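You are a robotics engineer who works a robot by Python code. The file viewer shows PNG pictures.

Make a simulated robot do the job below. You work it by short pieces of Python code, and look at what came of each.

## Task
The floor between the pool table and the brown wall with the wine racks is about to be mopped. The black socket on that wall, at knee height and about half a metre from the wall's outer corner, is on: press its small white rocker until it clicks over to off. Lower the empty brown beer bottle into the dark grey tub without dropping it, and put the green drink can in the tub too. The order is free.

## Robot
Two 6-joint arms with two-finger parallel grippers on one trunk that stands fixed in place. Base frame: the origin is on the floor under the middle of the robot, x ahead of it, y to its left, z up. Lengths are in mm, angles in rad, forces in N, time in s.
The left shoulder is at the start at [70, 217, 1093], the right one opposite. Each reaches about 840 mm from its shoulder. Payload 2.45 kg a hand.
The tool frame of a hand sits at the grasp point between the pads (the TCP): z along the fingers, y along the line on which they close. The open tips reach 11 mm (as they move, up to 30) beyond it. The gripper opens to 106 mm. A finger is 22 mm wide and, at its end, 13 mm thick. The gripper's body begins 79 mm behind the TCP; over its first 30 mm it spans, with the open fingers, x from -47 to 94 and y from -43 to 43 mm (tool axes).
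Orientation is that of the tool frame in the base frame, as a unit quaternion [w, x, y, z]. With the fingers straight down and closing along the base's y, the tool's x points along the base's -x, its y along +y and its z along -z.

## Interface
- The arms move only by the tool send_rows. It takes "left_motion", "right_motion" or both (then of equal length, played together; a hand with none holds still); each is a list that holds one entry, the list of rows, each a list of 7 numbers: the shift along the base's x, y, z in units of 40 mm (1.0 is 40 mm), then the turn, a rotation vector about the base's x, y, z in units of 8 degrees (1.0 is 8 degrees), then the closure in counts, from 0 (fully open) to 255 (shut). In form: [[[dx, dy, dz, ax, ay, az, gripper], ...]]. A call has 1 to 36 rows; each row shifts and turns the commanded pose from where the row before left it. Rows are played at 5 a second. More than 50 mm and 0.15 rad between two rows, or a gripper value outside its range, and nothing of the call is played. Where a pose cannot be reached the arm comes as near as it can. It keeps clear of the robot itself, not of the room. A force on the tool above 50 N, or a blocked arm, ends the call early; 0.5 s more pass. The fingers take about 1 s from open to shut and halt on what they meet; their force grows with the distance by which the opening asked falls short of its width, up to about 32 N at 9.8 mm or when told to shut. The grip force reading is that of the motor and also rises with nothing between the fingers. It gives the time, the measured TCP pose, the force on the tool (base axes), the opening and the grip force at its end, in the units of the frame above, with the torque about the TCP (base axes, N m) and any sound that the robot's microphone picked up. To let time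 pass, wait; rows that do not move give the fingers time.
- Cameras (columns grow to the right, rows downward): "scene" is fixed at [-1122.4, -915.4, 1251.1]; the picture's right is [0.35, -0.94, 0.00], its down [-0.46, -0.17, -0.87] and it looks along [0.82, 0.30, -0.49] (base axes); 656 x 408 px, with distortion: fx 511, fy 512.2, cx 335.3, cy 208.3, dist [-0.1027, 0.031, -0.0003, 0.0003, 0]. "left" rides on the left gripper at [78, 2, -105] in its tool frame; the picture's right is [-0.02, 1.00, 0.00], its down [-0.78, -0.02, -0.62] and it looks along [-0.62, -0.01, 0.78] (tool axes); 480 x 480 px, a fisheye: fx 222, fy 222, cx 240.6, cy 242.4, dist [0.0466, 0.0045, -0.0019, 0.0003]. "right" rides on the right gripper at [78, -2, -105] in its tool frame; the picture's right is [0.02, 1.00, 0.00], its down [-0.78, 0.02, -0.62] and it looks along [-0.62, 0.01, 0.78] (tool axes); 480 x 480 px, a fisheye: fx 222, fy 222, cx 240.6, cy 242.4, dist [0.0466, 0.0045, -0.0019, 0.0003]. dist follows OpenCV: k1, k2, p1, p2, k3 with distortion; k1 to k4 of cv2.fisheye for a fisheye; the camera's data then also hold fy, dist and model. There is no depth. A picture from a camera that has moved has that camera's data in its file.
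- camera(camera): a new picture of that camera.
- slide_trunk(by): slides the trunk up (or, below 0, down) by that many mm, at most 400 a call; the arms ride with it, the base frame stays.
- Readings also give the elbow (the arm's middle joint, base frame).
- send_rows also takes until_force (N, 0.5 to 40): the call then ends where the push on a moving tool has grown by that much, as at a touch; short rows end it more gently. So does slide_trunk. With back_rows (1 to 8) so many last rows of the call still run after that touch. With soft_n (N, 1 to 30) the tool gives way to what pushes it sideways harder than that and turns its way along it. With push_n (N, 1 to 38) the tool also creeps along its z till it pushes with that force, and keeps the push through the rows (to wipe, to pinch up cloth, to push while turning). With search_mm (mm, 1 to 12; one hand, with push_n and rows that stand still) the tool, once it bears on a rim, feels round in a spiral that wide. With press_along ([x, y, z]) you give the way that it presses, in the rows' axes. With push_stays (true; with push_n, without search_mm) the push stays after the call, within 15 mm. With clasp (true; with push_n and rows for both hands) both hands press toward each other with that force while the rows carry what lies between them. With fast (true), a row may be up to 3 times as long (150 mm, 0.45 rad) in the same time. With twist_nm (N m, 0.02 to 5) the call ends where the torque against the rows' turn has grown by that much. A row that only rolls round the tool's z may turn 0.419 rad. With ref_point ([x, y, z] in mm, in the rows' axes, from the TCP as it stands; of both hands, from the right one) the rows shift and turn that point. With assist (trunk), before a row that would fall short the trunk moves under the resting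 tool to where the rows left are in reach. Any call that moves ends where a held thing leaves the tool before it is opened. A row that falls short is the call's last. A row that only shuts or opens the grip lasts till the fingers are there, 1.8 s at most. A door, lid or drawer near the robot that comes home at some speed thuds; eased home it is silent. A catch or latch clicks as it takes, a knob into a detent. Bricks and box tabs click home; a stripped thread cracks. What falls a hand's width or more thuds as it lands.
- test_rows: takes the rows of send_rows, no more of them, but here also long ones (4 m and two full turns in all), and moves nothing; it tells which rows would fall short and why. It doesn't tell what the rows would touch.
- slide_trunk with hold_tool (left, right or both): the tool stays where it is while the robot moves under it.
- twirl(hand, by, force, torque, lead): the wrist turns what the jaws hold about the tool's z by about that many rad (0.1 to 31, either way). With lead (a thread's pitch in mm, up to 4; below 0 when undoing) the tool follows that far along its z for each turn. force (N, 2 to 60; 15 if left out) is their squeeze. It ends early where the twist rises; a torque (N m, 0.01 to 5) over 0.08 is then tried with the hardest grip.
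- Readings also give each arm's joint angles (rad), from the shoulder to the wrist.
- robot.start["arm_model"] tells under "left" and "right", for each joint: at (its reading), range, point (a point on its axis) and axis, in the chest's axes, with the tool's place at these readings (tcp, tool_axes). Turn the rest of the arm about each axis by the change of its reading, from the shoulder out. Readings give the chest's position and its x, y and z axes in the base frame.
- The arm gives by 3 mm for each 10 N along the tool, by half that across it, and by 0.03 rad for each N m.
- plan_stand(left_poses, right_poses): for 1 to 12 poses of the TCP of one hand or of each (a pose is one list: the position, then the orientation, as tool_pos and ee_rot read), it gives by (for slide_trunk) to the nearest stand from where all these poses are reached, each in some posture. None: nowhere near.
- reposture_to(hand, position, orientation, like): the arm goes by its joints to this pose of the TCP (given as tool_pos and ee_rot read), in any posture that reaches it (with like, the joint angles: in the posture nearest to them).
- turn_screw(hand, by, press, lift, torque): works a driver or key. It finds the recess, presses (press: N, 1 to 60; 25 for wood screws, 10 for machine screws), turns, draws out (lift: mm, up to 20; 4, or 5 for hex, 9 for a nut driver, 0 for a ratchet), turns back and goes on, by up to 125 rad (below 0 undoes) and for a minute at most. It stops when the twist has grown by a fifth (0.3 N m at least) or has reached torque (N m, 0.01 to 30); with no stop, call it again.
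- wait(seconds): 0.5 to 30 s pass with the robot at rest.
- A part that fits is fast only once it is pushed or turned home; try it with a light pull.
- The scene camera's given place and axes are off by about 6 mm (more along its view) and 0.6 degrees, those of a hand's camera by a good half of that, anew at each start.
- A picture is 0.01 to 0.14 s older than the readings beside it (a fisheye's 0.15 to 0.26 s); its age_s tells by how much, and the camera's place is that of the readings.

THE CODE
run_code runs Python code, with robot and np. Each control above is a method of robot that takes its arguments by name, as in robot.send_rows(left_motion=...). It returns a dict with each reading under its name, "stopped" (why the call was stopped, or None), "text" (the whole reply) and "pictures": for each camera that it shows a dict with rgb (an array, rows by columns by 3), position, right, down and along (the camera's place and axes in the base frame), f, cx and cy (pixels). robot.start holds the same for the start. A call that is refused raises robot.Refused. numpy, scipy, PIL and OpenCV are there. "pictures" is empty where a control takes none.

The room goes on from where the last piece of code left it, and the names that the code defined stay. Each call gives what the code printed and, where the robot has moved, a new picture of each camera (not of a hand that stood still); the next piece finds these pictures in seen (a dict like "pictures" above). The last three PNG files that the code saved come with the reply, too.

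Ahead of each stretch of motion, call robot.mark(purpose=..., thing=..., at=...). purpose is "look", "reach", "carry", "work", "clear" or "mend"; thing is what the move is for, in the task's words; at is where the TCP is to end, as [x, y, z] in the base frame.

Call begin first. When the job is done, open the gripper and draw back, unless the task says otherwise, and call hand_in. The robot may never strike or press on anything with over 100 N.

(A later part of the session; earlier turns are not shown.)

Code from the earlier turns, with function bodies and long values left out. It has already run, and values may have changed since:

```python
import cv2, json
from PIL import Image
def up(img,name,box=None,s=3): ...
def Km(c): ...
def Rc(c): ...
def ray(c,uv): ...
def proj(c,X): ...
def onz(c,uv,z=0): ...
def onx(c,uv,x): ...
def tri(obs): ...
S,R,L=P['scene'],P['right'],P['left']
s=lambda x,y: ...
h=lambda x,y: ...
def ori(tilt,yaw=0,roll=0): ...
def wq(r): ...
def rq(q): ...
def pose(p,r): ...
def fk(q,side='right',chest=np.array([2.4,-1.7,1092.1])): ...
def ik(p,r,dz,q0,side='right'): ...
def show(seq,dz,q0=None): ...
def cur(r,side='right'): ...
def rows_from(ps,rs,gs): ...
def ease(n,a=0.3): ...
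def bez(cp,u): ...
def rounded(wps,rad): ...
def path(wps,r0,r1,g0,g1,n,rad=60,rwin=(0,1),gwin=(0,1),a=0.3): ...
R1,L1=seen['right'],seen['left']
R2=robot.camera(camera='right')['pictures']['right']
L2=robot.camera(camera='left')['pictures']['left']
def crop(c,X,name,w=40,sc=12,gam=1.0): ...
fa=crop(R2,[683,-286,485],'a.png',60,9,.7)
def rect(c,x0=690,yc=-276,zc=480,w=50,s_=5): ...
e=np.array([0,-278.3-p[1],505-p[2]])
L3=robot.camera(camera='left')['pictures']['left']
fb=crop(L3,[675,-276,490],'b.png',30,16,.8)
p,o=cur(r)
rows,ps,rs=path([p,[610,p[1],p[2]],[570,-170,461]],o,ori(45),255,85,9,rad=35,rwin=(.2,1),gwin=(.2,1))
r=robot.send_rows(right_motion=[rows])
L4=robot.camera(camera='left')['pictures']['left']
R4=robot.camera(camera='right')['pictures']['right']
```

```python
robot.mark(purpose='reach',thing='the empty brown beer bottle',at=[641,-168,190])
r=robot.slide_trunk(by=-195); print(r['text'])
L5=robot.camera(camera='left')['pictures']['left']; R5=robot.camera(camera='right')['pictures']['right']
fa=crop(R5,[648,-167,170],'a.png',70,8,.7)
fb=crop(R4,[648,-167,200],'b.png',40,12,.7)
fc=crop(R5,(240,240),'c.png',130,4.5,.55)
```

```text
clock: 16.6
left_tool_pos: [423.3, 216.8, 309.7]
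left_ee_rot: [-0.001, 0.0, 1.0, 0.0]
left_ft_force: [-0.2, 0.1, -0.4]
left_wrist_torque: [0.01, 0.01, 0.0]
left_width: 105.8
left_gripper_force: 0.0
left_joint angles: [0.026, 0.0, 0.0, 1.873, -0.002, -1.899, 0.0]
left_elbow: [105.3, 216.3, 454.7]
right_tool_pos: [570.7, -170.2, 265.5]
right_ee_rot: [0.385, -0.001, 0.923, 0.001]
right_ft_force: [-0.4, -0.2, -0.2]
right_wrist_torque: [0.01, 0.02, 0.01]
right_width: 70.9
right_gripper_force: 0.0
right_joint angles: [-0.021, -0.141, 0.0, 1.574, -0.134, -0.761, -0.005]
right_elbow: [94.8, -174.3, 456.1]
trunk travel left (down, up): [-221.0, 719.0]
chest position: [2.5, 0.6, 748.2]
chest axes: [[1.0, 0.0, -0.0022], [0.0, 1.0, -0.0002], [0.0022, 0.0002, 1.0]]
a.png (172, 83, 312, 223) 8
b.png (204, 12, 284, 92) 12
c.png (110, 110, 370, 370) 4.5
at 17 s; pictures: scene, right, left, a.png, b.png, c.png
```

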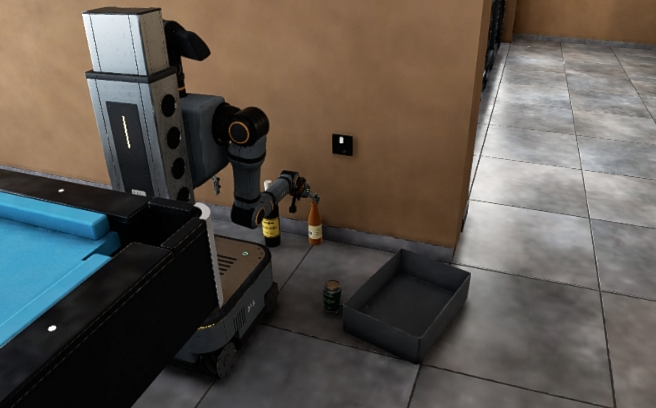

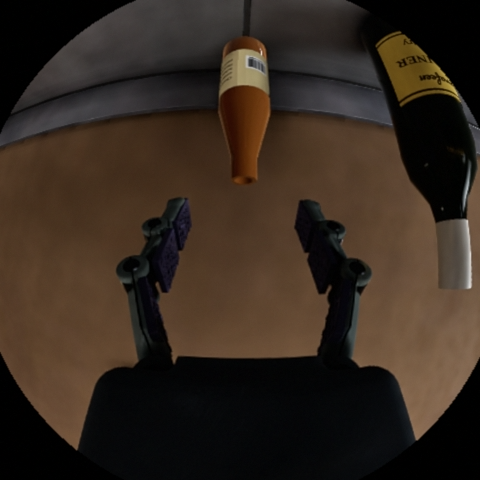

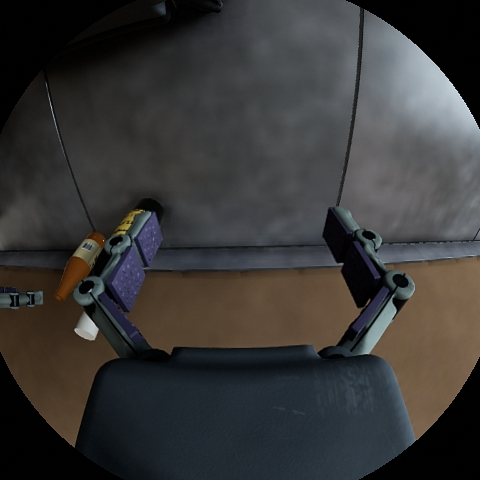

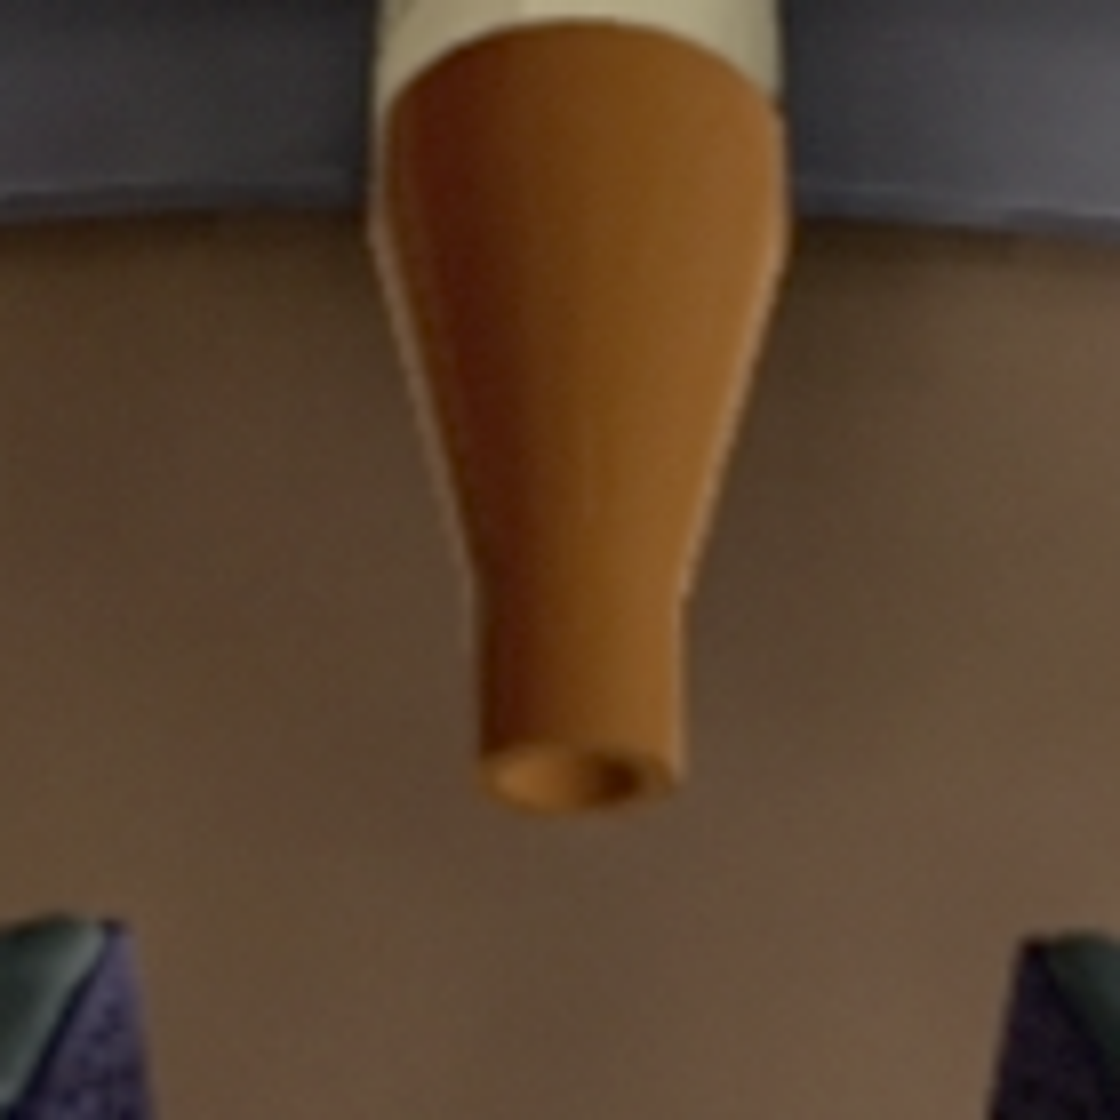

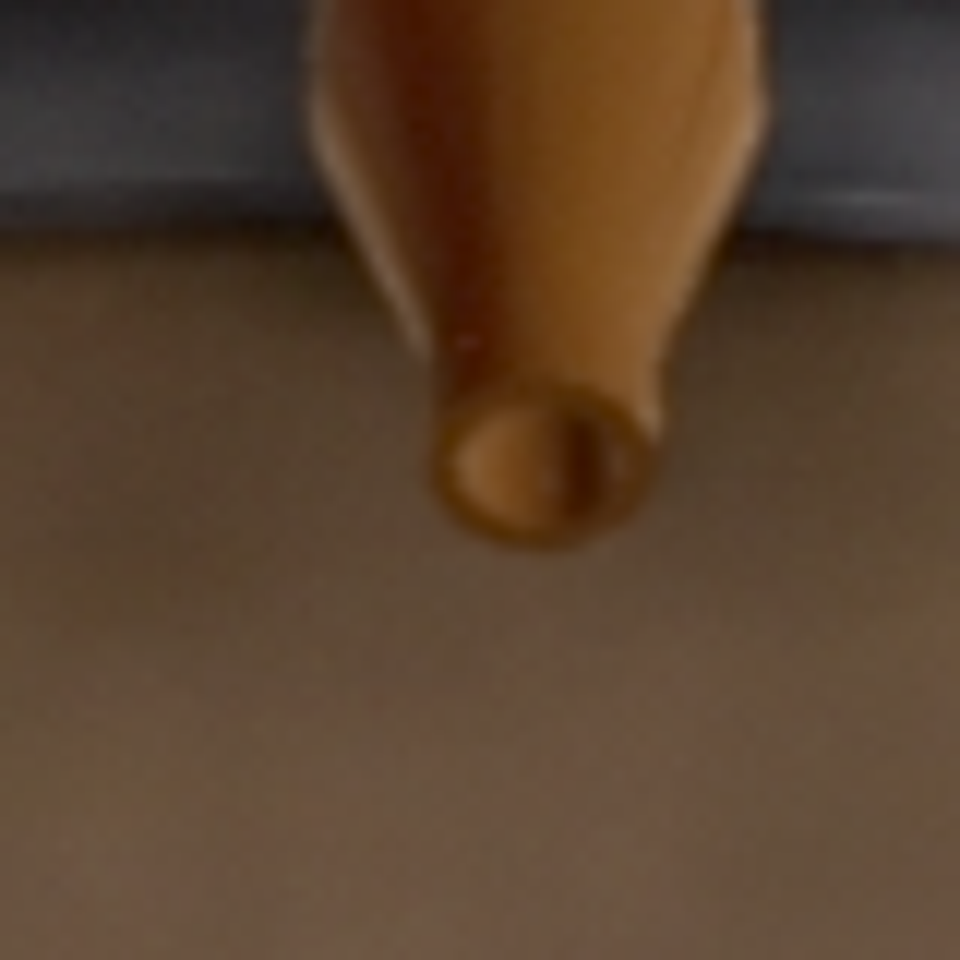

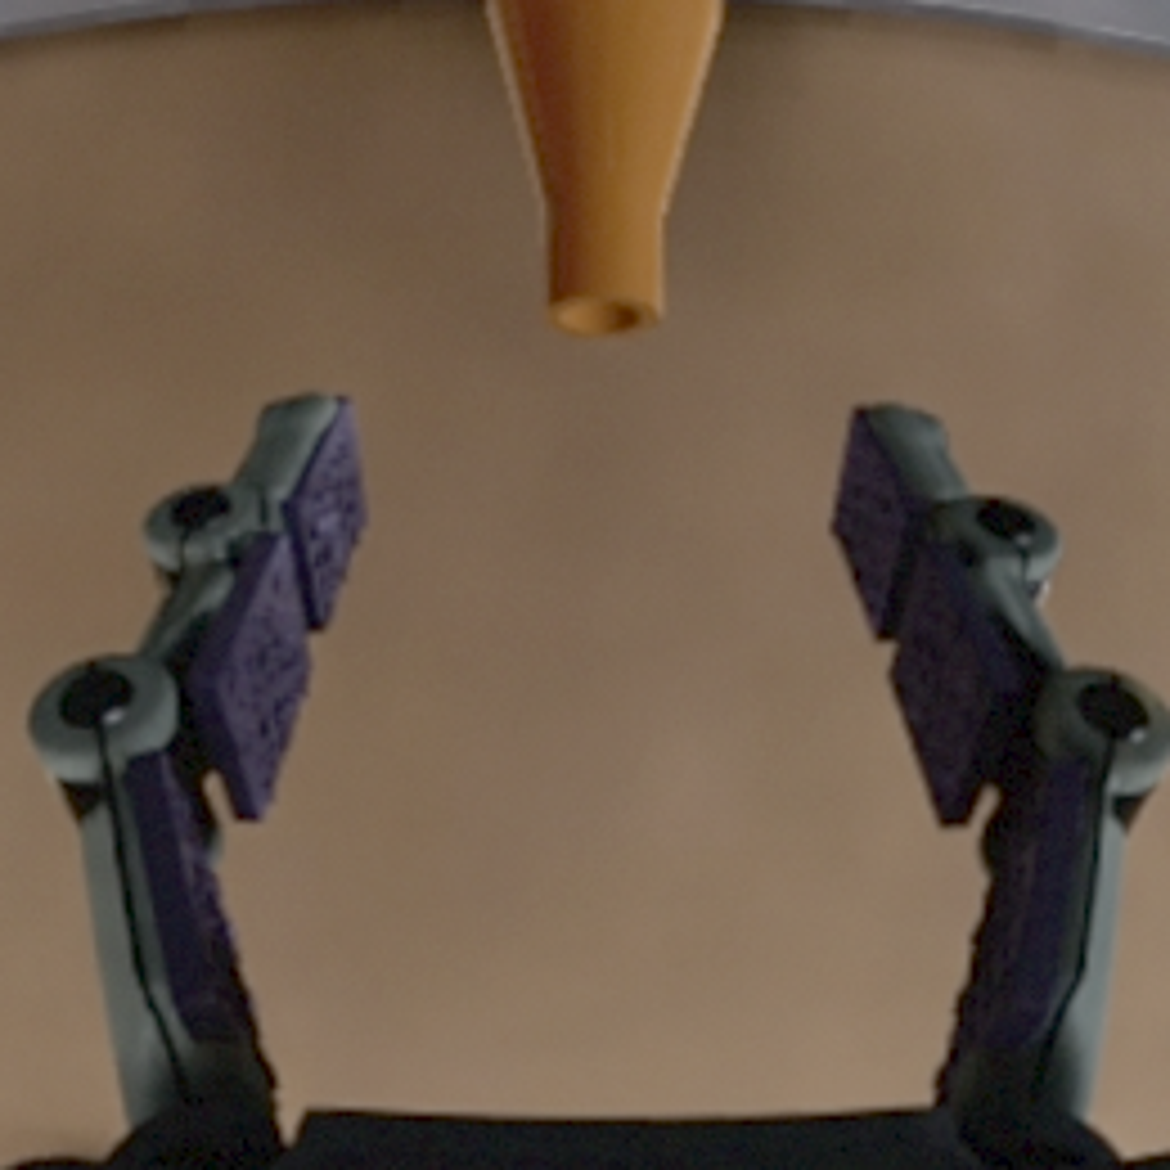

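```python
p,o=cur(r)
X,_=tri([(R5,fa(581,778)),(R4,fb(546,464))]); print(X,_)
print(tri([(R5,fa(581,778)),(R4,fb(546,464)),(L5,(58.5,297.5)),(L,h(300,528))]))
for uv in [(478,778),(686,778),(474,590),(686,600),(370,220),(795,230)]: print(onx(R5,fa(*uv),X[0]))
print('foot',onz(R5,(245,36.5)))
for uv in [(352,398),(368,520),(326,628),(298,505),(288,537),(312,665),(265,820),(228,688)]:
    oo,d=ray(R5,fc(*uv)); ot=o.inv().apply(oo-p); dt=o.inv().apply(d); print(uv,(ot+dt*(-35.4+2.7-ot[1])/dt[1]).round(1))
for uv in [(853,408),(833,525),(875,638),(905,515),(920,548),(892,675),(940,825)]:
    oo,d=ray(R5,fc(*uv)); ot=o.inv().apply(oo-p); dt=o.inv().apply(d); print(uv,(ot+dt*(35.4+2.7-ot[1])/dt[1]).round(1))
```

```text
[ 642.4 -163.6  201.4] [2.2, 2.2]
(array([ 648.2, -164.5,  201.2]), [2.4, 5.6, 2.0, 5.3])
[ 642.4   -178.137  201.608]
[ 642.4   -153.133  201.072]
[ 642.4   -179.223  176.025]
[ 642.4   -152.864  176.799]
[ 642.4   -195.061  116.69 ]
[ 642.4   -136.796  116.559]
foot [ 623.426 -166.154    0.   ]
(352, 398) [ 15.  -32.7  17.8]
(368, 520) [ -5.7 -32.7  18.3]
(326, 628) [ -2.5 -32.7 -10.6]
(298, 505) [ 17.3 -32.7 -12.6]
(288, 537) [ 16.6 -32.7 -17.9]
(312, 665) [ -1.6 -32.7 -18.5]
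(265, 820) [ -1.  -32.7 -42.5]
(228, 688) [ 16.8 -32.7 -41.7]
(853, 408) [12.9 38.1 21.7]
(833, 525) [-7.  38.1 20.9]
(875, 638) [-5.9 38.1 -7.1]
(905, 515) [13.4 38.1 -6.9]
(920, 548) [ 13.4  38.1 -13.8]
(892, 675) [ -4.6  38.1 -15.7]
(940, 825) [ -4.6  38.1 -39.7]
at 17 s; pictures: none, as the robot has not moved
```

```python
robot.mark(purpose='reach',thing='the empty brown beer bottle',at=[635,-167.5,202.5])
rows,ps,rs=path([p,[635,-167.5,202.5]],o,ori(45),85,120,7,gwin=(.3,1))
r=robot.send_rows(right_motion=[rows]); print(r['right_tool_pos'],r['right_ee_rot'],r['right_ft_force'],r['right_width'],r['stopped'])
L6=robot.camera(camera='left')['pictures']['left']; R6=robot.camera(camera='right')['pictures']['right']
fa=crop(R6,[648,-167,190],'a.png',80,6,.7)
fb=crop(L6,[640,-167,190],'b.png',45,10,.7)
```

```text
len 90, max step 16.3 mm, 0.001 rad
[634.1, -167.1, 202.2] [0.381, 0.001, 0.924, -0.003] [0.3, -1.1, -0.1] 57.4 None
a.png (161, 140, 321, 300) 6
b.png (12, 245, 102, 335) 10
at 18 s; pictures: scene, right, a.png, b.png
```

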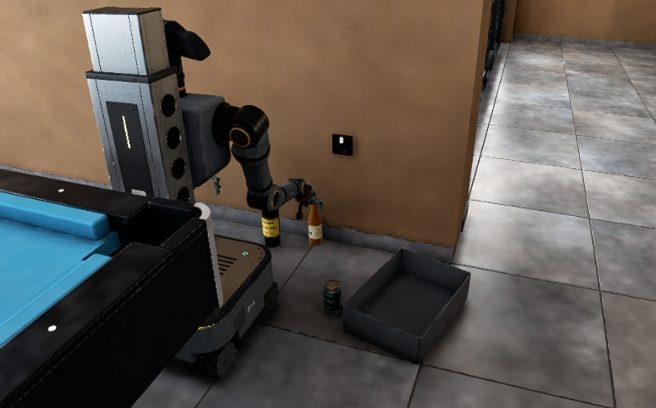

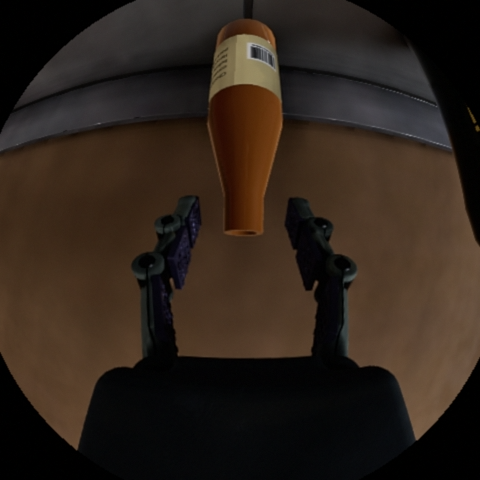

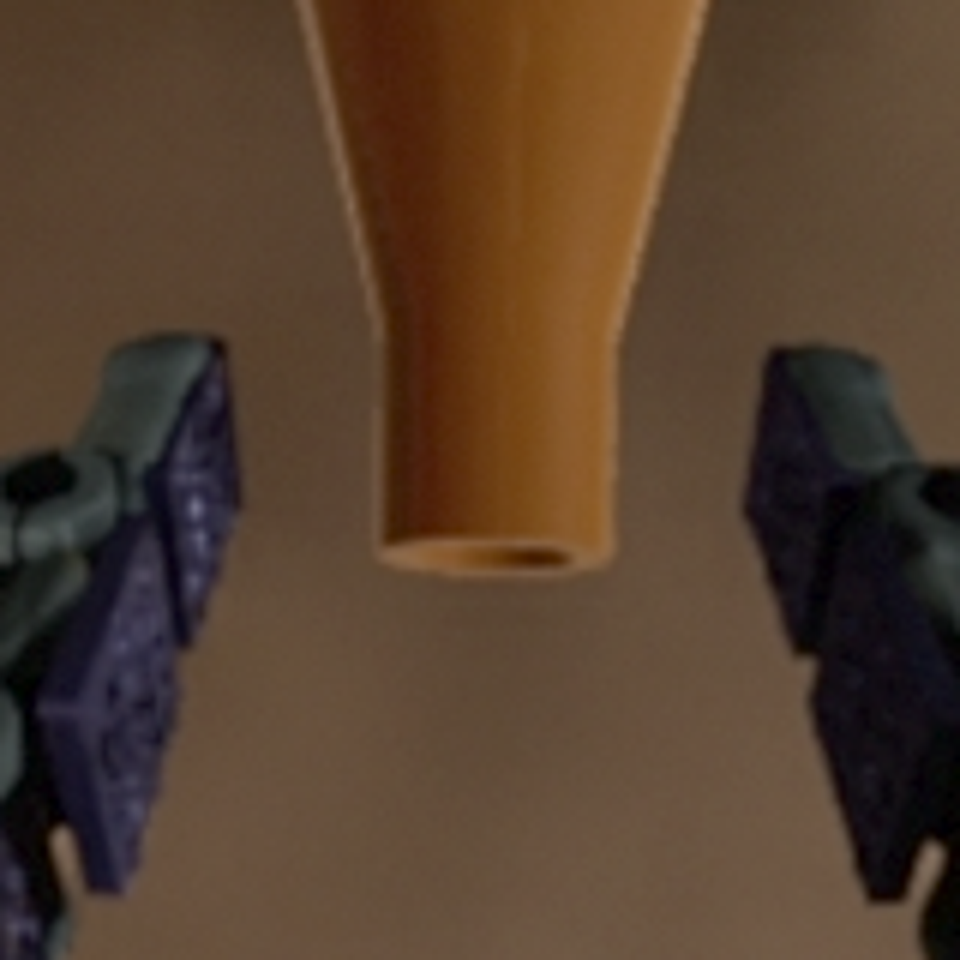

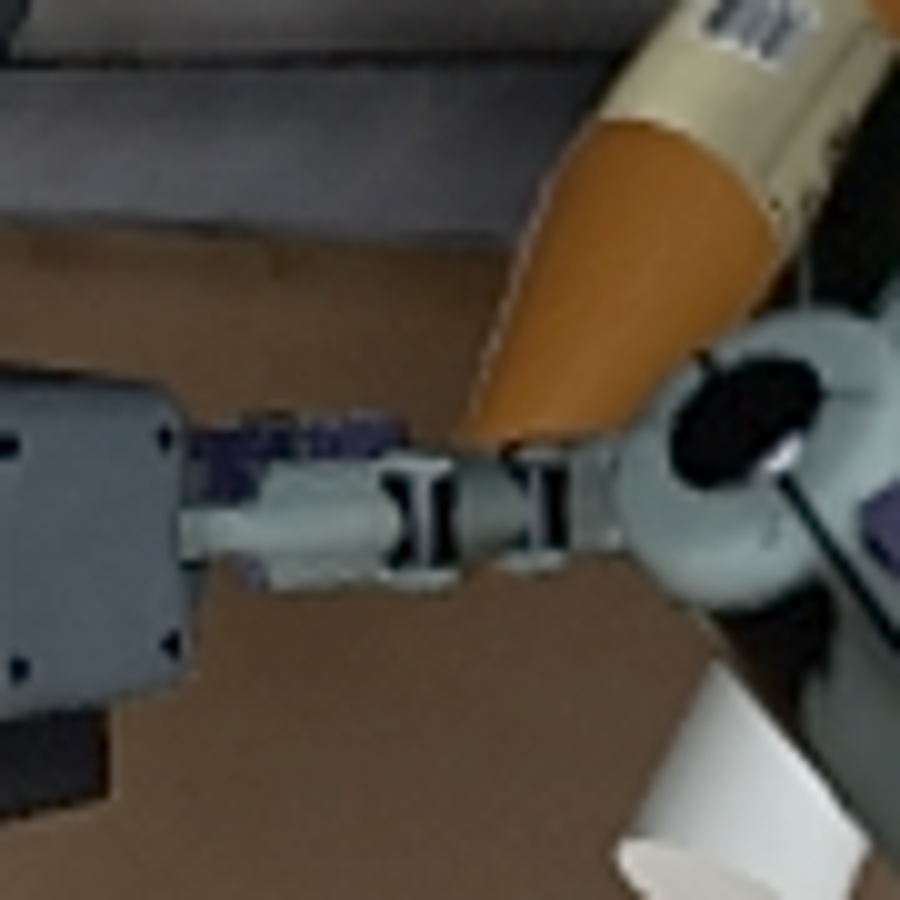

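```python
f5=lambda x,y:(172+(x+.5)/8-.5,83+(y+.5)/8-.5); f4=lambda x,y:(204+(x+.5)/12-.5,12+(y+.5)/12-.5)
print(tri([(R5,f5(581,778)),(R6,fa(496,557))]),tri([(R4,f4(546,464)),(R6,fa(496,557))]),tri([(L5,(58.5,297.5)),(R6,fa(496,557))]))
print('foot',onz(R6,(247,18.5)))
p,o=cur(r)
TC=np.array([310,-664.]);U=np.array([.967,-.255]);V=np.array([-.255,-.967])
tub=lambda q:(round((np.array(q[:2])-TC)@U),round((np.array(q[:2])-TC)@V))
BP=np.array([425,-635.]); print(tub(BP))
rows,ps,rs=path([p,p+[-12,0,75],[520,-420,362],[BP[0]-7,BP[1]+9,365],[BP[0]-7,BP[1]+9,225]],o,ori(45,-45),255,255,28,rad=[50,120,45],rwin=(.1,.8),a=.25)
q=np.array(r['right_joint angles'])
for a,b in zip(ps,rs):
    q,e,pts=ik(a,b,-345,q); print(a.round(),tub(a),q,round(e,1))
print(robot.test_rows(right_motion=[rows])['text'])
```

```text
(array([ 653. , -165.5,  197. ]), [0.0, 0.0]) (array([ 644.5, -163.5,  198.5]), [2.2, 2.2]) (array([ 652. , -166.2,  198.9]), [1.8, 1.8])
foot [ 622.488 -165.386    0.   ]
(104, -57)
len 701, max step 30.6 mm, 0.049 rad
[ 634. -167.  202.] (187, -563) [ 0.273 -0.106  0.     1.021 -0.198 -0.52   0.121] 0.0
[ 634. -167.  206.] (186, -563) [ 0.266 -0.107  0.     1.042 -0.195 -0.533  0.116] 0.0
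[ 632. -167.  216.] (185, -563) [ 0.245 -0.111  0.     1.102 -0.187 -0.572  0.101] 0.0
[ 629. -167.  232.] (182, -562) [ 0.216 -0.117  0.     1.191 -0.177 -0.631  0.081] 0.0
[ 625. -170.  252.] (179, -558) [ 0.182 -0.118  0.     1.301 -0.159 -0.705  0.055] 0.0
[ 617. -182.  274.] (174, -544) [ 0.143 -0.102  0.     1.42  -0.136 -0.783  0.044] 0.0
[ 607. -204.  289.] (170, -520) [ 0.104 -0.068  0.     1.518 -0.132 -0.843  0.087] 0.0
[ 596. -231.  299.] (166, -492) [ 0.068 -0.012  0.     1.591 -0.115 -0.884  0.141] 0.0
[ 585. -258.  308.] (163, -463) [ 0.034  0.053  0.     1.655 -0.094 -0.921  0.203] 0.0
[ 574. -285.  317.] (159, -434) [ 0.003  0.127  0.     1.712 -0.068 -0.955  0.273] 0.0
[ 564. -312.  326.] (155, -405) [-0.027  0.21   0.     1.762 -0.038 -0.986  0.352] 0.0
[ 552. -339.  334.] (152, -376) [-0.058  0.304  0.     1.803 -0.004 -1.012  0.439] 0.0
[ 541. -367.  342.] (148, -346) [-0.092  0.407  0.     1.836  0.036 -1.028  0.536] 0.0
[ 529. -394.  349.] (143, -317) [-0.131  0.52   0.     1.861  0.078 -1.034  0.643] 0.0
[ 517. -422.  354.] (138, -287) [-0.177  0.642  0.     1.877  0.122 -1.027  0.76 ] 0.0
[ 504. -449.  358.] (133, -257) [-0.231  0.772  0.     1.884  0.166 -1.008  0.888] 0.0
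[ 491. -477.  361.] (128, -227) [-0.296  0.909  0.     1.882  0.208 -0.976  1.029] 0.0
[ 478. -504.  363.] (122, -197) [-0.375  1.056  0.     1.872  0.243 -0.93   1.187] 0.0
[ 465. -532.  364.] (116, -168) [-0.476  1.219  0.     1.853  0.269 -0.869  1.376] 0.0
[ 451. -559.  364.] (110, -138) [-0.651  1.469  0.     1.827  0.272 -0.778  1.692] 0.0
[ 438. -586.  364.] (104, -108) [-0.735  1.571  0.     1.776  0.271 -0.75   1.845] 7.1
[ 425. -612.  357.] (98, -79) [-0.767  1.571  0.     1.711  0.263 -0.713  1.886] 9.3
[ 418. -625.  331.] (95, -65) [-0.706  1.418  0.     1.646  0.23  -0.648  1.742] 0.0
[ 418. -626.  302.] (95, -64) [-0.513  1.139  0.     1.561  0.212 -0.663  1.421] 0.0
[ 418. -626.  276.] (95, -64) [-0.419  0.996  0.     1.477  0.171 -0.639  1.289] 0.0
[ 418. -626.  255.] (95, -64) [-0.356  0.904  0.     1.4    0.135 -0.605  1.212] 0.0
[ 418. -626.  239.] (95, -64) [-0.311  0.844  0.     1.336  0.108 -0.574  1.166] 0.0
[ 418. -626.  228.] (95, -64) [-0.284  0.81   0.     1.295  0.091 -0.552  1.141] 0.0
[ 418. -626.  225.] (95, -64) [-0.274  0.799  0.     1.28   0.085 -0.544  1.133] 0.0
right hand would fall short: row 20, 21 (row 20: the arm can't take that pose from this posture; short by 27.0 mm and 0.035 rad; another posture of the arm reaches the last pose; with assist the robot looks for a place from which the rows are in reach)
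at 18 s; pictures: scene
```

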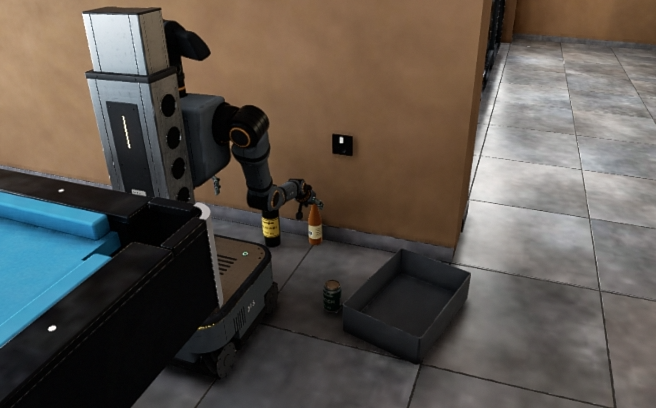

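```python
robot.mark(purpose='reach',thing='the empty brown beer bottle',at=[638,-167.5,200.5])
rows=[[2.5/40,-.2/40,-1/40,0,0,0,140],[1.5/40,0,-.7/40,0,0,0,165],[0,0,0,0,0,0,190],[0,0,0,0,0,0,255]]
r=robot.send_rows(right_motion=[rows]); print(r['text'])
p,o=cur(r); pg=p.copy()
BP=np.array([452,-645.]); print(tub(BP))
rows,ps,rs=path([p,p+[-10,0,75],[555,-430,358],[BP[0]-8,BP[1]+10,358],[BP[0]-8,BP[1]+10,222]],o,ori(45,-48),255,255,28,rad=[50,120,55],rwin=(.1,.8),a=.25)
q=np.array(r['right_joint angles'])
for a,b in list(zip(ps,rs)):
    q,e,pts=ik(a,b,-345,q); print(a.round(),tub(a),q,round(e,1))
print(robot.test_rows(right_motion=[rows])['text'])
```

```text
clock: 20.6
left_tool_pos: [422.6, 217.6, 309.2]
left_ee_rot: [-0.001, 0.0, 1.0, 0.001]
left_ft_force: [0.3, -0.5, -1.2]
left_mean force: [-0.13, -0.05, 0.07]
left_wrist_torque: [0.01, -0.03, 0.03]
left_width: 105.8
left_gripper_force: 0.1
left_joint angles: [0.026, 0.0, 0.0, 1.873, -0.002, -1.897, 0.0]
left_elbow: [110.0, 218.4, 452.7]
right_tool_pos: [638.4, -167.4, 200.2]
right_ee_rot: [0.385, 0.002, 0.923, -0.002]
right_ft_force: [0.5, -0.8, 0.3]
right_mean force: [0.55, -0.83, 0.39]
right_wrist_torque: [-0.04, -0.11, -0.03]
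right_width: 27.3
right_gripper_force: 29.8
right_joint angles: [0.291, -0.101, 0.0, 0.986, -0.199, -0.49, 0.131]
right_elbow: [184.3, -188.1, 473.4]
right joints allow a turn about the tool's z of: [2.793, -3.142]
trunk travel left (down, up): [-221.0, 719.0]
chest position: [2.7, 0.6, 748.2]
chest axes: [[1.0, 0.0, -0.0026], [0.0, 1.0, -0.0002], [0.0026, 0.0002, 1.0]]
(132, -55)
len 694, max step 30.3 mm, 0.052 rad
[ 638. -167.  200.] (191, -564) [ 0.292 -0.103  0.     0.985 -0.201 -0.494  0.131] 0.0
[ 638. -167.  204.] (190, -564) [ 0.284 -0.104  0.     1.007 -0.197 -0.508  0.125] 0.0
[ 637. -167.  213.] (189, -564) [ 0.263 -0.108  0.     1.067 -0.188 -0.547  0.11 ] 0.0
[ 634. -167.  229.] (187, -563) [ 0.235 -0.113  0.     1.156 -0.177 -0.607  0.089] 0.0
[ 631. -171.  250.] (185, -559) [ 0.202 -0.114  0.     1.265 -0.157 -0.682  0.062] 0.0
[ 625. -183.  272.] (182, -545) [ 0.167 -0.097  0.     1.379 -0.133 -0.759  0.052] 0.0
[ 618. -206.  287.] (181, -521) [ 0.137 -0.062  0.     1.468 -0.132 -0.819  0.099] 0.0
[ 610. -233.  296.] (180, -493) [ 0.111 -0.007  0.     1.529 -0.118 -0.859  0.156] 0.0
[ 602. -261.  305.] (180, -464) [ 0.088  0.054  0.     1.581 -0.101 -0.895  0.218] 0.0
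[ 594. -289.  314.] (179, -435) [ 0.068  0.122  0.     1.626 -0.079 -0.93   0.284] 0.0
[ 587. -317.  322.] (179, -406) [ 0.05   0.196  0.     1.664 -0.053 -0.962  0.354] 0.0
[ 578. -345.  331.] (178, -377) [ 0.032  0.276  0.     1.695 -0.024 -0.99   0.429] 0.0
[ 569. -373.  338.] (177, -347) [ 0.01   0.361  0.     1.719  0.01  -1.011  0.508] 0.0
[ 559. -401.  344.] (174, -318) [-0.015  0.452  0.     1.737  0.046 -1.024  0.592] 0.0
[ 549. -429.  349.] (171, -288) [-0.045  0.546  0.     1.748  0.084 -1.029  0.68 ] 0.0
[ 537. -456.  353.] (166, -259) [-0.08   0.643  0.     1.753  0.124 -1.026  0.773] 0.0
[ 524. -484.  356.] (161, -229) [-0.122  0.741  0.     1.752  0.163 -1.014  0.871] 0.0
[ 511. -511.  358.] (155, -199) [-0.17   0.84   0.     1.744  0.202 -0.993  0.972] 0.0
[ 497. -538.  358.] (148, -170) [-0.225  0.939  0.     1.73   0.238 -0.964  1.077] 0.0
[ 482. -564.  358.] (141, -140) [-0.285  1.037  0.     1.709  0.273 -0.928  1.185] 0.0
[ 468. -591.  358.] (134, -111) [-0.35   1.133  0.     1.68   0.308 -0.887  1.293] 0.0
[ 454. -616.  350.] (127, -83) [-0.393  1.174  0.     1.628  0.321 -0.839  1.356] 0.0
[ 446. -632.  327.] (123, -65) [-0.371  1.103  0.     1.541  0.292 -0.772  1.296] 0.0
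[ 444. -635.  299.] (122, -62) [-0.3    0.98   0.     1.451  0.232 -0.733  1.202] 0.0
[ 444. -635.  273.] (122, -62) [-0.239  0.883  0.     1.364  0.178 -0.69   1.137] 0.0
[ 444. -635.  251.] (122, -62) [-0.19   0.814  0.     1.283  0.135 -0.645  1.095] 0.0
[ 444. -635.  235.] (122, -62) [-0.152  0.767  0.     1.216  0.103 -0.607  1.069] 0.0
[ 444. -635.  225.] (122, -62) [-0.127  0.739  0.     1.171  0.083 -0.58   1.055] 0.0
[ 444. -635.  222.] (122, -62) [-0.119  0.73   0.     1.156  0.077 -0.571  1.05 ] 0.0
every row is in reach
at 21 s; pictures: scene, right
```

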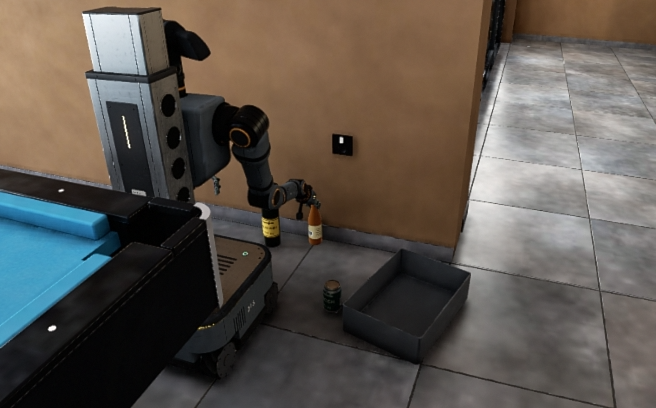

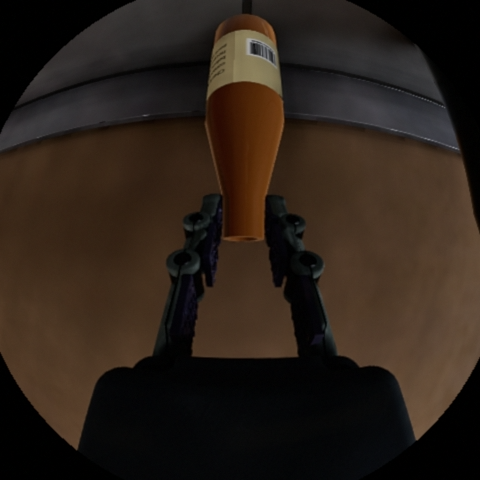

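```python
R7=seen['right']
robot.mark(purpose='carry',thing='the empty brown beer bottle',at=[444,-635,205])
rows,ps,rs=path([p,p+[-6,-2,35]],o,o,255,255,4)
r=robot.send_rows(right_motion=[rows]); print(r['right_tool_pos'],r['right_ee_rot'],r['right_ft_force'],r['right_width'],r['right_gripper_force'],r['stopped'])
R8=robot.camera(camera='right')['pictures']['right']
up(np.hstack([R7['rgb'][0:300,150:340],R8['rgb'][0:300,150:340]]),'a.png',None,3)
```

```text
len 36, max step 11.1 mm, 0.000 rad
[632.4, -169.3, 235.0] [0.381, 0.002, 0.925, -0.001] [0.6, 0.1, -1.9] 26.5 29.6 None
at 22 s; pictures: scene, right, a.png
```

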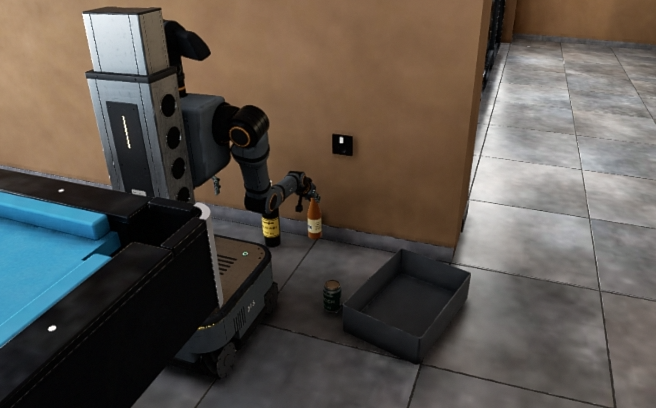

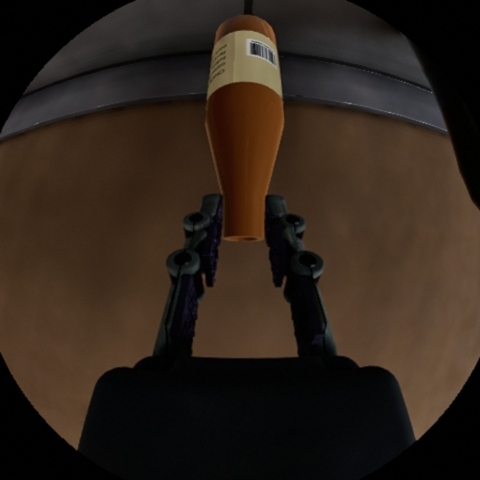

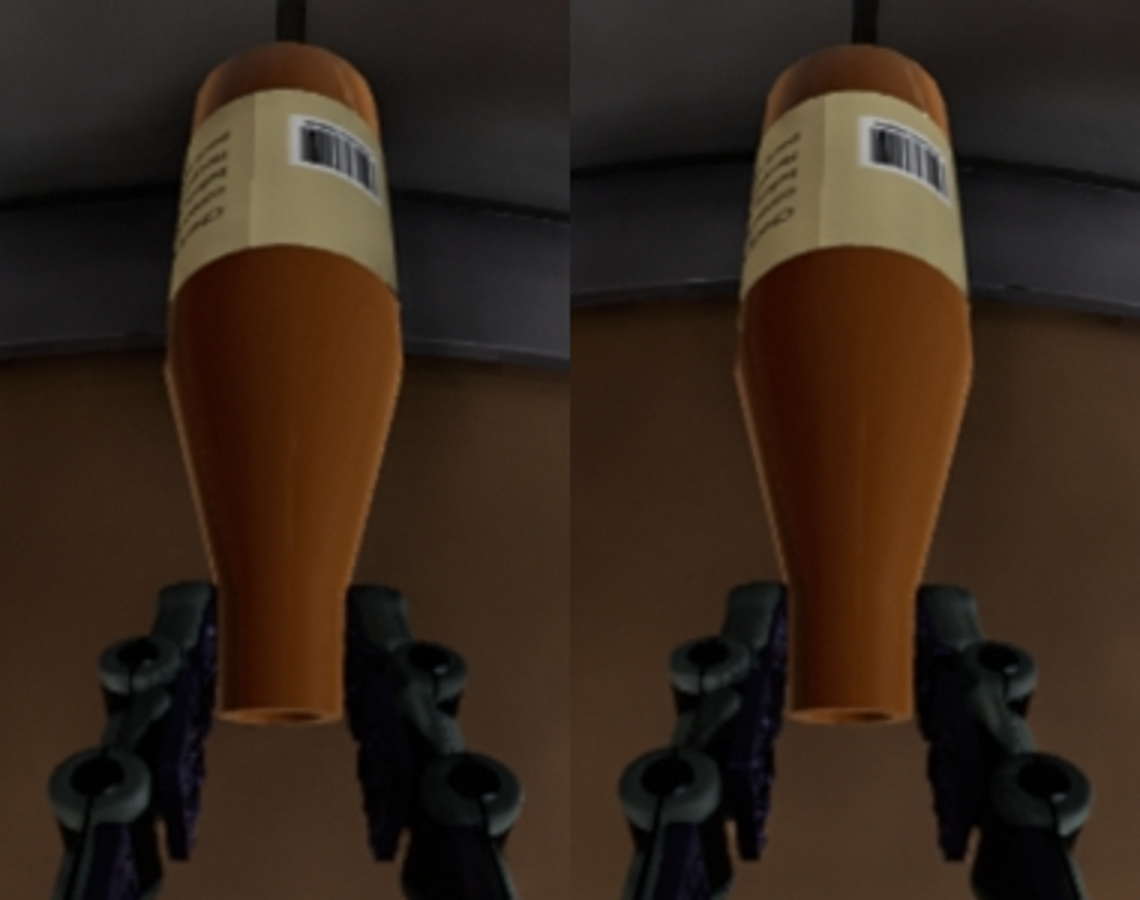

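```python
p,o=cur(r)
BP=np.array([448,-648.])
robot.mark(purpose='carry',thing='the empty brown beer bottle',at=[440,-638,205])
rows,ps,rs=path([p,p+[-12,-30,55],[555,-430,360],[BP[0]-8,BP[1]+10,360],[BP[0]-8,BP[1]+10,222]],o,ori(45,-48),255,255,27,rad=[50,120,55],rwin=(.05,.8),a=.25)
t=robot.test_rows(right_motion=[rows])['text']; print(t)
assert t.startswith('every row')
r=robot.send_rows(right_motion=[rows]); print(r['text'])
R9=robot.camera(camera='right')['pictures']['right']
up(np.hstack([R7['rgb'][0:300,150:340],R9['rgb'][0:300,150:340]]),'a.png',None,3)
```

```text
len 661, max step 29.9 mm, 0.050 rad
every row is in reach
clock: 27.6
left_tool_pos: [422.6, 217.3, 309.5]
left_ee_rot: [-0.001, 0.0, 1.0, 0.001]
left_ft_force: [0.4, -0.1, 0.5]
left_wrist_torque: [0.01, 0.01, 0.01]
left_width: 105.8
left_gripper_force: 0.1
left_joint angles: [0.026, 0.0, 0.0, 1.871, 0.0, -1.897, 0.0]
left_elbow: [110.0, 218.4, 452.7]
right_tool_pos: [441.2, -638.1, 221.7]
right_ee_rot: [0.348, 0.377, 0.844, -0.158]
right_ft_force: [-0.3, 0.3, -3.1]
right_wrist_torque: [0.07, 0.02, 0.01]
right_width: 26.5
right_gripper_force: 29.7
right_joint angles: [-0.127, 0.742, 0.0, 1.157, 0.077, -0.564, 1.061]
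right_elbow: [72.3, -412.3, 525.2]
right joints allow a turn about the tool's z of: [1.92, -4.014]
trunk travel left (down, up): [-221.0, 719.0]
chest position: [2.0, -0.8, 748.7]
chest axes: [[1.0, 0.0, -0.0022], [0.0, 1.0, 0.0015], [0.0022, -0.0015, 1.0]]
at 28 s; pictures: scene, right, a.png
```

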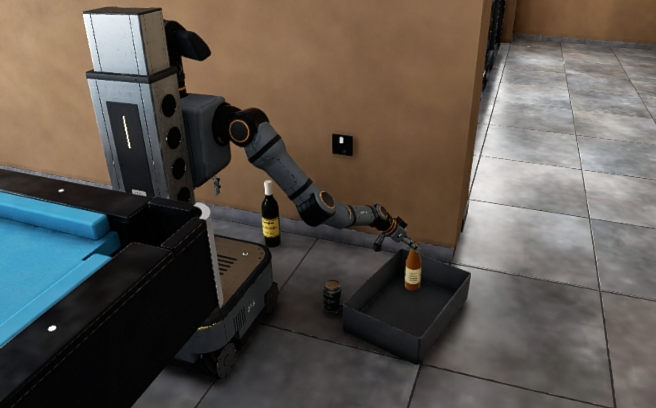

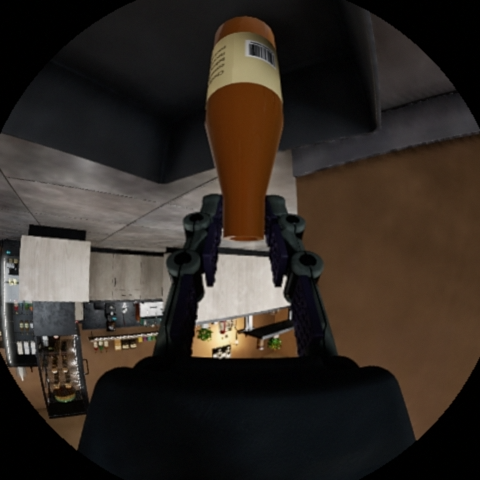

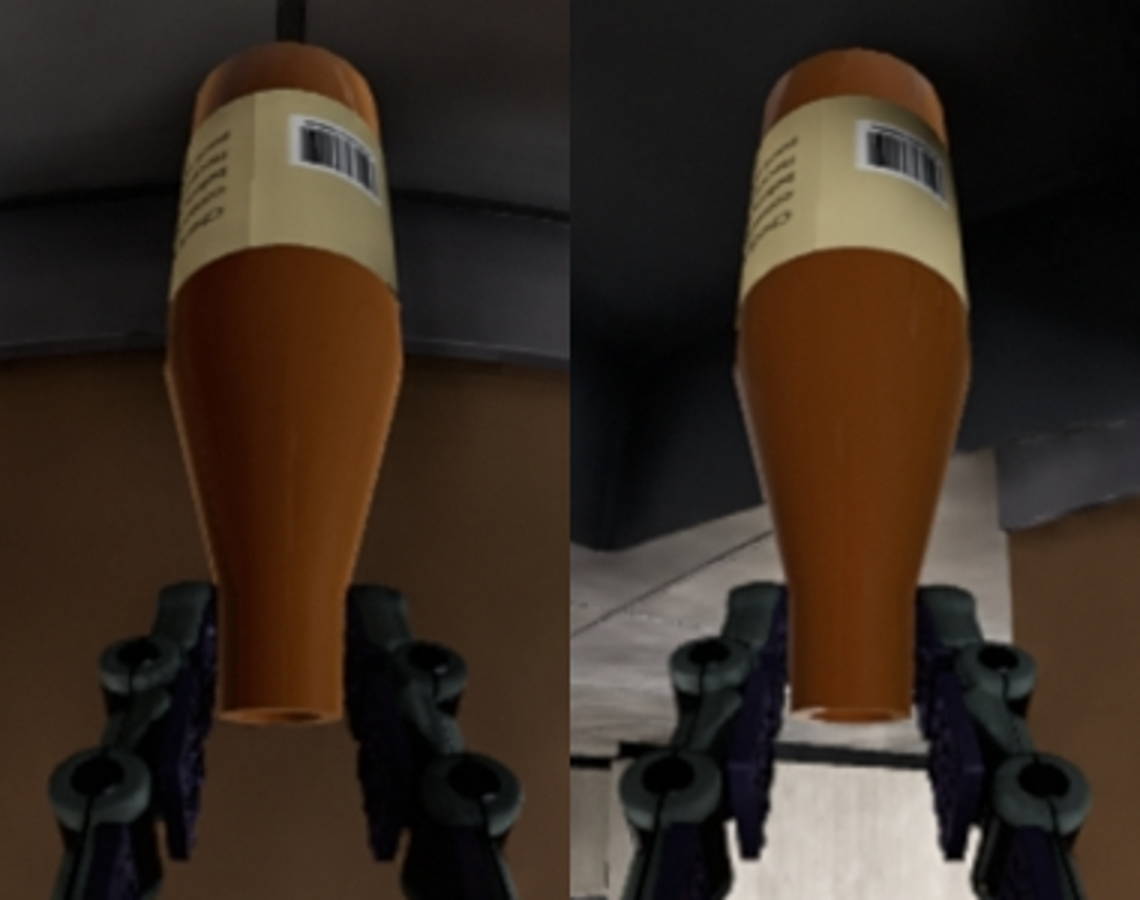

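```python
rows=[[0,0,-d/40,0,0,0,255] for d in [3,3,2.5,2]+[1.5]*10]
r=robot.send_rows(right_motion=[rows],until_force=3.5); print(r['text'])
```

```text
clock: 30.3
left_tool_pos: [422.6, 217.2, 309.4]
left_ee_rot: [-0.001, 0.0, 1.0, 0.001]
left_ft_force: [0.3, 0.6, -0.2]
left_wrist_torque: [0.0, 0.01, 0.0]
left_width: 105.8
left_gripper_force: 0.2
left_joint angles: [0.026, 0.0, 0.0, 1.871, -0.002, -1.897, 0.0]
left_elbow: [110.0, 218.4, 452.7]
right_tool_pos: [440.8, -638.4, 203.9]
right_ee_rot: [0.352, 0.377, 0.843, -0.155]
right_ft_force: [0.4, -0.5, -0.1]
right_wrist_torque: [-0.06, -0.01, 0.0]
right_width: 26.5
right_gripper_force: 29.5
right_joint angles: [-0.086, 0.698, 0.0, 1.073, 0.044, -0.508, 1.047]
right_elbow: [82.2, -406.3, 518.8]
right joints allow a turn about the tool's z of: [1.92, -4.014]
trunk travel left (down, up): [-222.0, 718.0]
chest position: [1.9, -0.6, 748.6]
chest axes: [[1.0, 0.0, -0.002], [0.0, 1.0, 0.0013], [0.002, -0.0013, 1.0]]
stopped in row 11 (right hand): the force on the tool changed by as much as was asked; the commanded pose now lies on the row's line, as far along as the tool got
at 30 s; pictures: scene, right
```

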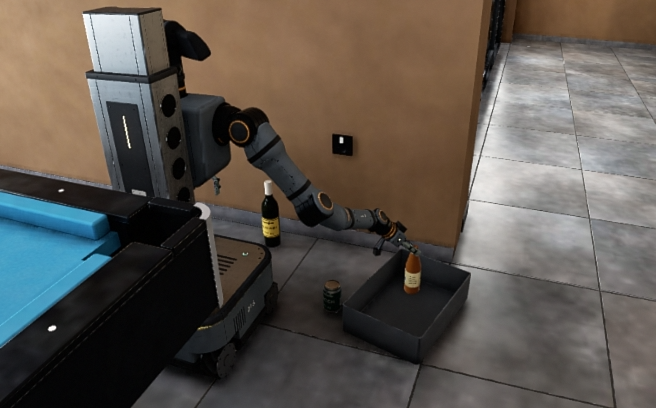

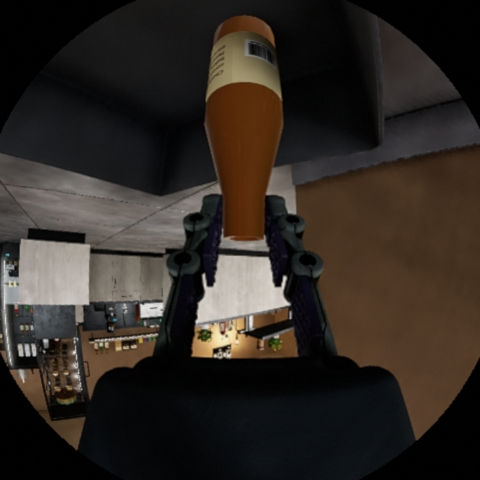

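```python
print('can top',tri([(S,s(450,697)),(L,h(120,243)),(R,h(650,212)),(R1,(266,83.5))]), onz(R1,(266,83.5),115), onz(R,h(650,212),115))
fa=crop(R1,(266,84),'a.png',45,10,.6)
up((255*(S['rgb']/255.)**.6).astype(np.uint8),'b.png',(305,268,365,328),15)
CG=np.array([250,-398,92.])
for tilt,yaw in [(0,-48),(10,-60),(15,-60),(15,-75),(20,-60),(20,-75),(20,-90),(25,-60)]:
  for CP in ([270,-595],[300,-600]):
    oc=ori(tilt,yaw)
    pts_=rounded([CG,CG+[0,0,158],[CP[0],CP[1],250],[CP[0],CP[1],97]],55)
    q=np.array([-0.45,0.5,0,1.47,.5,-1,.9]); Q=[];E=[]
    for a in pts_[::3].tolist()+[pts_[-1]]:
        q,e,_=ik(np.array(a),oc,-345,q);Q.append(q);E.append(e)
    Q=np.array(Q); print(tilt,yaw,CP,tub(CP),'q1max %.2f'%Q[:,1].max(),'q0min %.2f'%Q[:,0].min(),'q5 max %.2f'%Q[:,5].max(),'elbow min %.2f'%Q[:,3].min(),'err %.1f'%max(E),robot.plan_stand(right_poses=[pose(CG,oc)])['by'])
```

```text
can top (array([ 248.1, -395.9,  113.3]), [1.2, 6.4, 3.4, 4.0]) [ 244.26  -395.247  115.   ] [ 245.209 -397.688  115.   ]
a.png (221, 39, 311, 129) 10
0 -48 [270, -595] (-56, -57) q1max 1.57 q0min -1.00 q5 max -0.61 elbow min 0.61 err 8.3 -100.0
0 -48 [300, -600] (-26, -59) q1max 1.57 q0min -0.98 q5 max -0.68 elbow min 0.24 err 4.6 -100.0
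10 -60 [270, -595] (-56, -57) q1max 1.57 q0min -1.05 q5 max -0.47 elbow min 0.88 err 16.5 0.0
10 -60 [300, -600] (-26, -59) q1max 1.57 q0min -1.04 q5 max -0.57 elbow min 0.75 err 5.4 0.0
15 -60 [270, -595] (-56, -57) q1max 1.57 q0min -1.07 q5 max -0.46 elbow min 0.97 err 17.2 0.0
15 -60 [300, -600] (-26, -59) q1max 1.57 q0min -1.03 q5 max -0.54 elbow min 0.85 err 6.8 0.0
15 -75 [270, -595] (-56, -57) q1max 1.57 q0min -1.02 q5 max -0.59 elbow min 0.96 err 10.3 0.0
15 -75 [300, -600] (-26, -59) q1max 1.54 q0min -0.93 q5 max -0.70 elbow min 0.84 err 0.0 0.0
20 -60 [270, -595] (-56, -57) q1max 1.57 q0min -1.09 q5 max -0.49 elbow min 1.02 err 15.3 0.0
20 -60 [300, -600] (-26, -59) q1max 1.57 q0min -1.02 q5 max -0.56 elbow min 0.92 err 5.9 0.0
20 -75 [270, -595] (-56, -57) q1max 1.57 q0min -1.04 q5 max -0.63 elbow min 1.01 err 6.6 0.0
20 -75 [300, -600] (-26, -59) q1max 1.39 q0min -0.85 q5 max -0.74 elbow min 0.90 err 0.0 0.0
20 -90 [270, -595] (-56, -57) q1max 1.42 q0min -0.88 q5 max -0.83 elbow min 0.97 err 0.0 0.0
20 -90 [300, -600] (-26, -59) q1max 1.21 q0min -0.68 q5 max -0.83 elbow min 0.85 err 0.0 0.0
25 -60 [270, -595] (-56, -57) q1max 1.57 q0min -1.12 q5 max -0.55 elbow min 1.06 err 11.2 0.0
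25 -60 [300, -600] (-26, -59) q1max 1.57 q0min -1.05 q5 max -0.58 elbow min 0.97 err 2.8 0.0
at 30 s; pictures: scene, a.png, b.png
```

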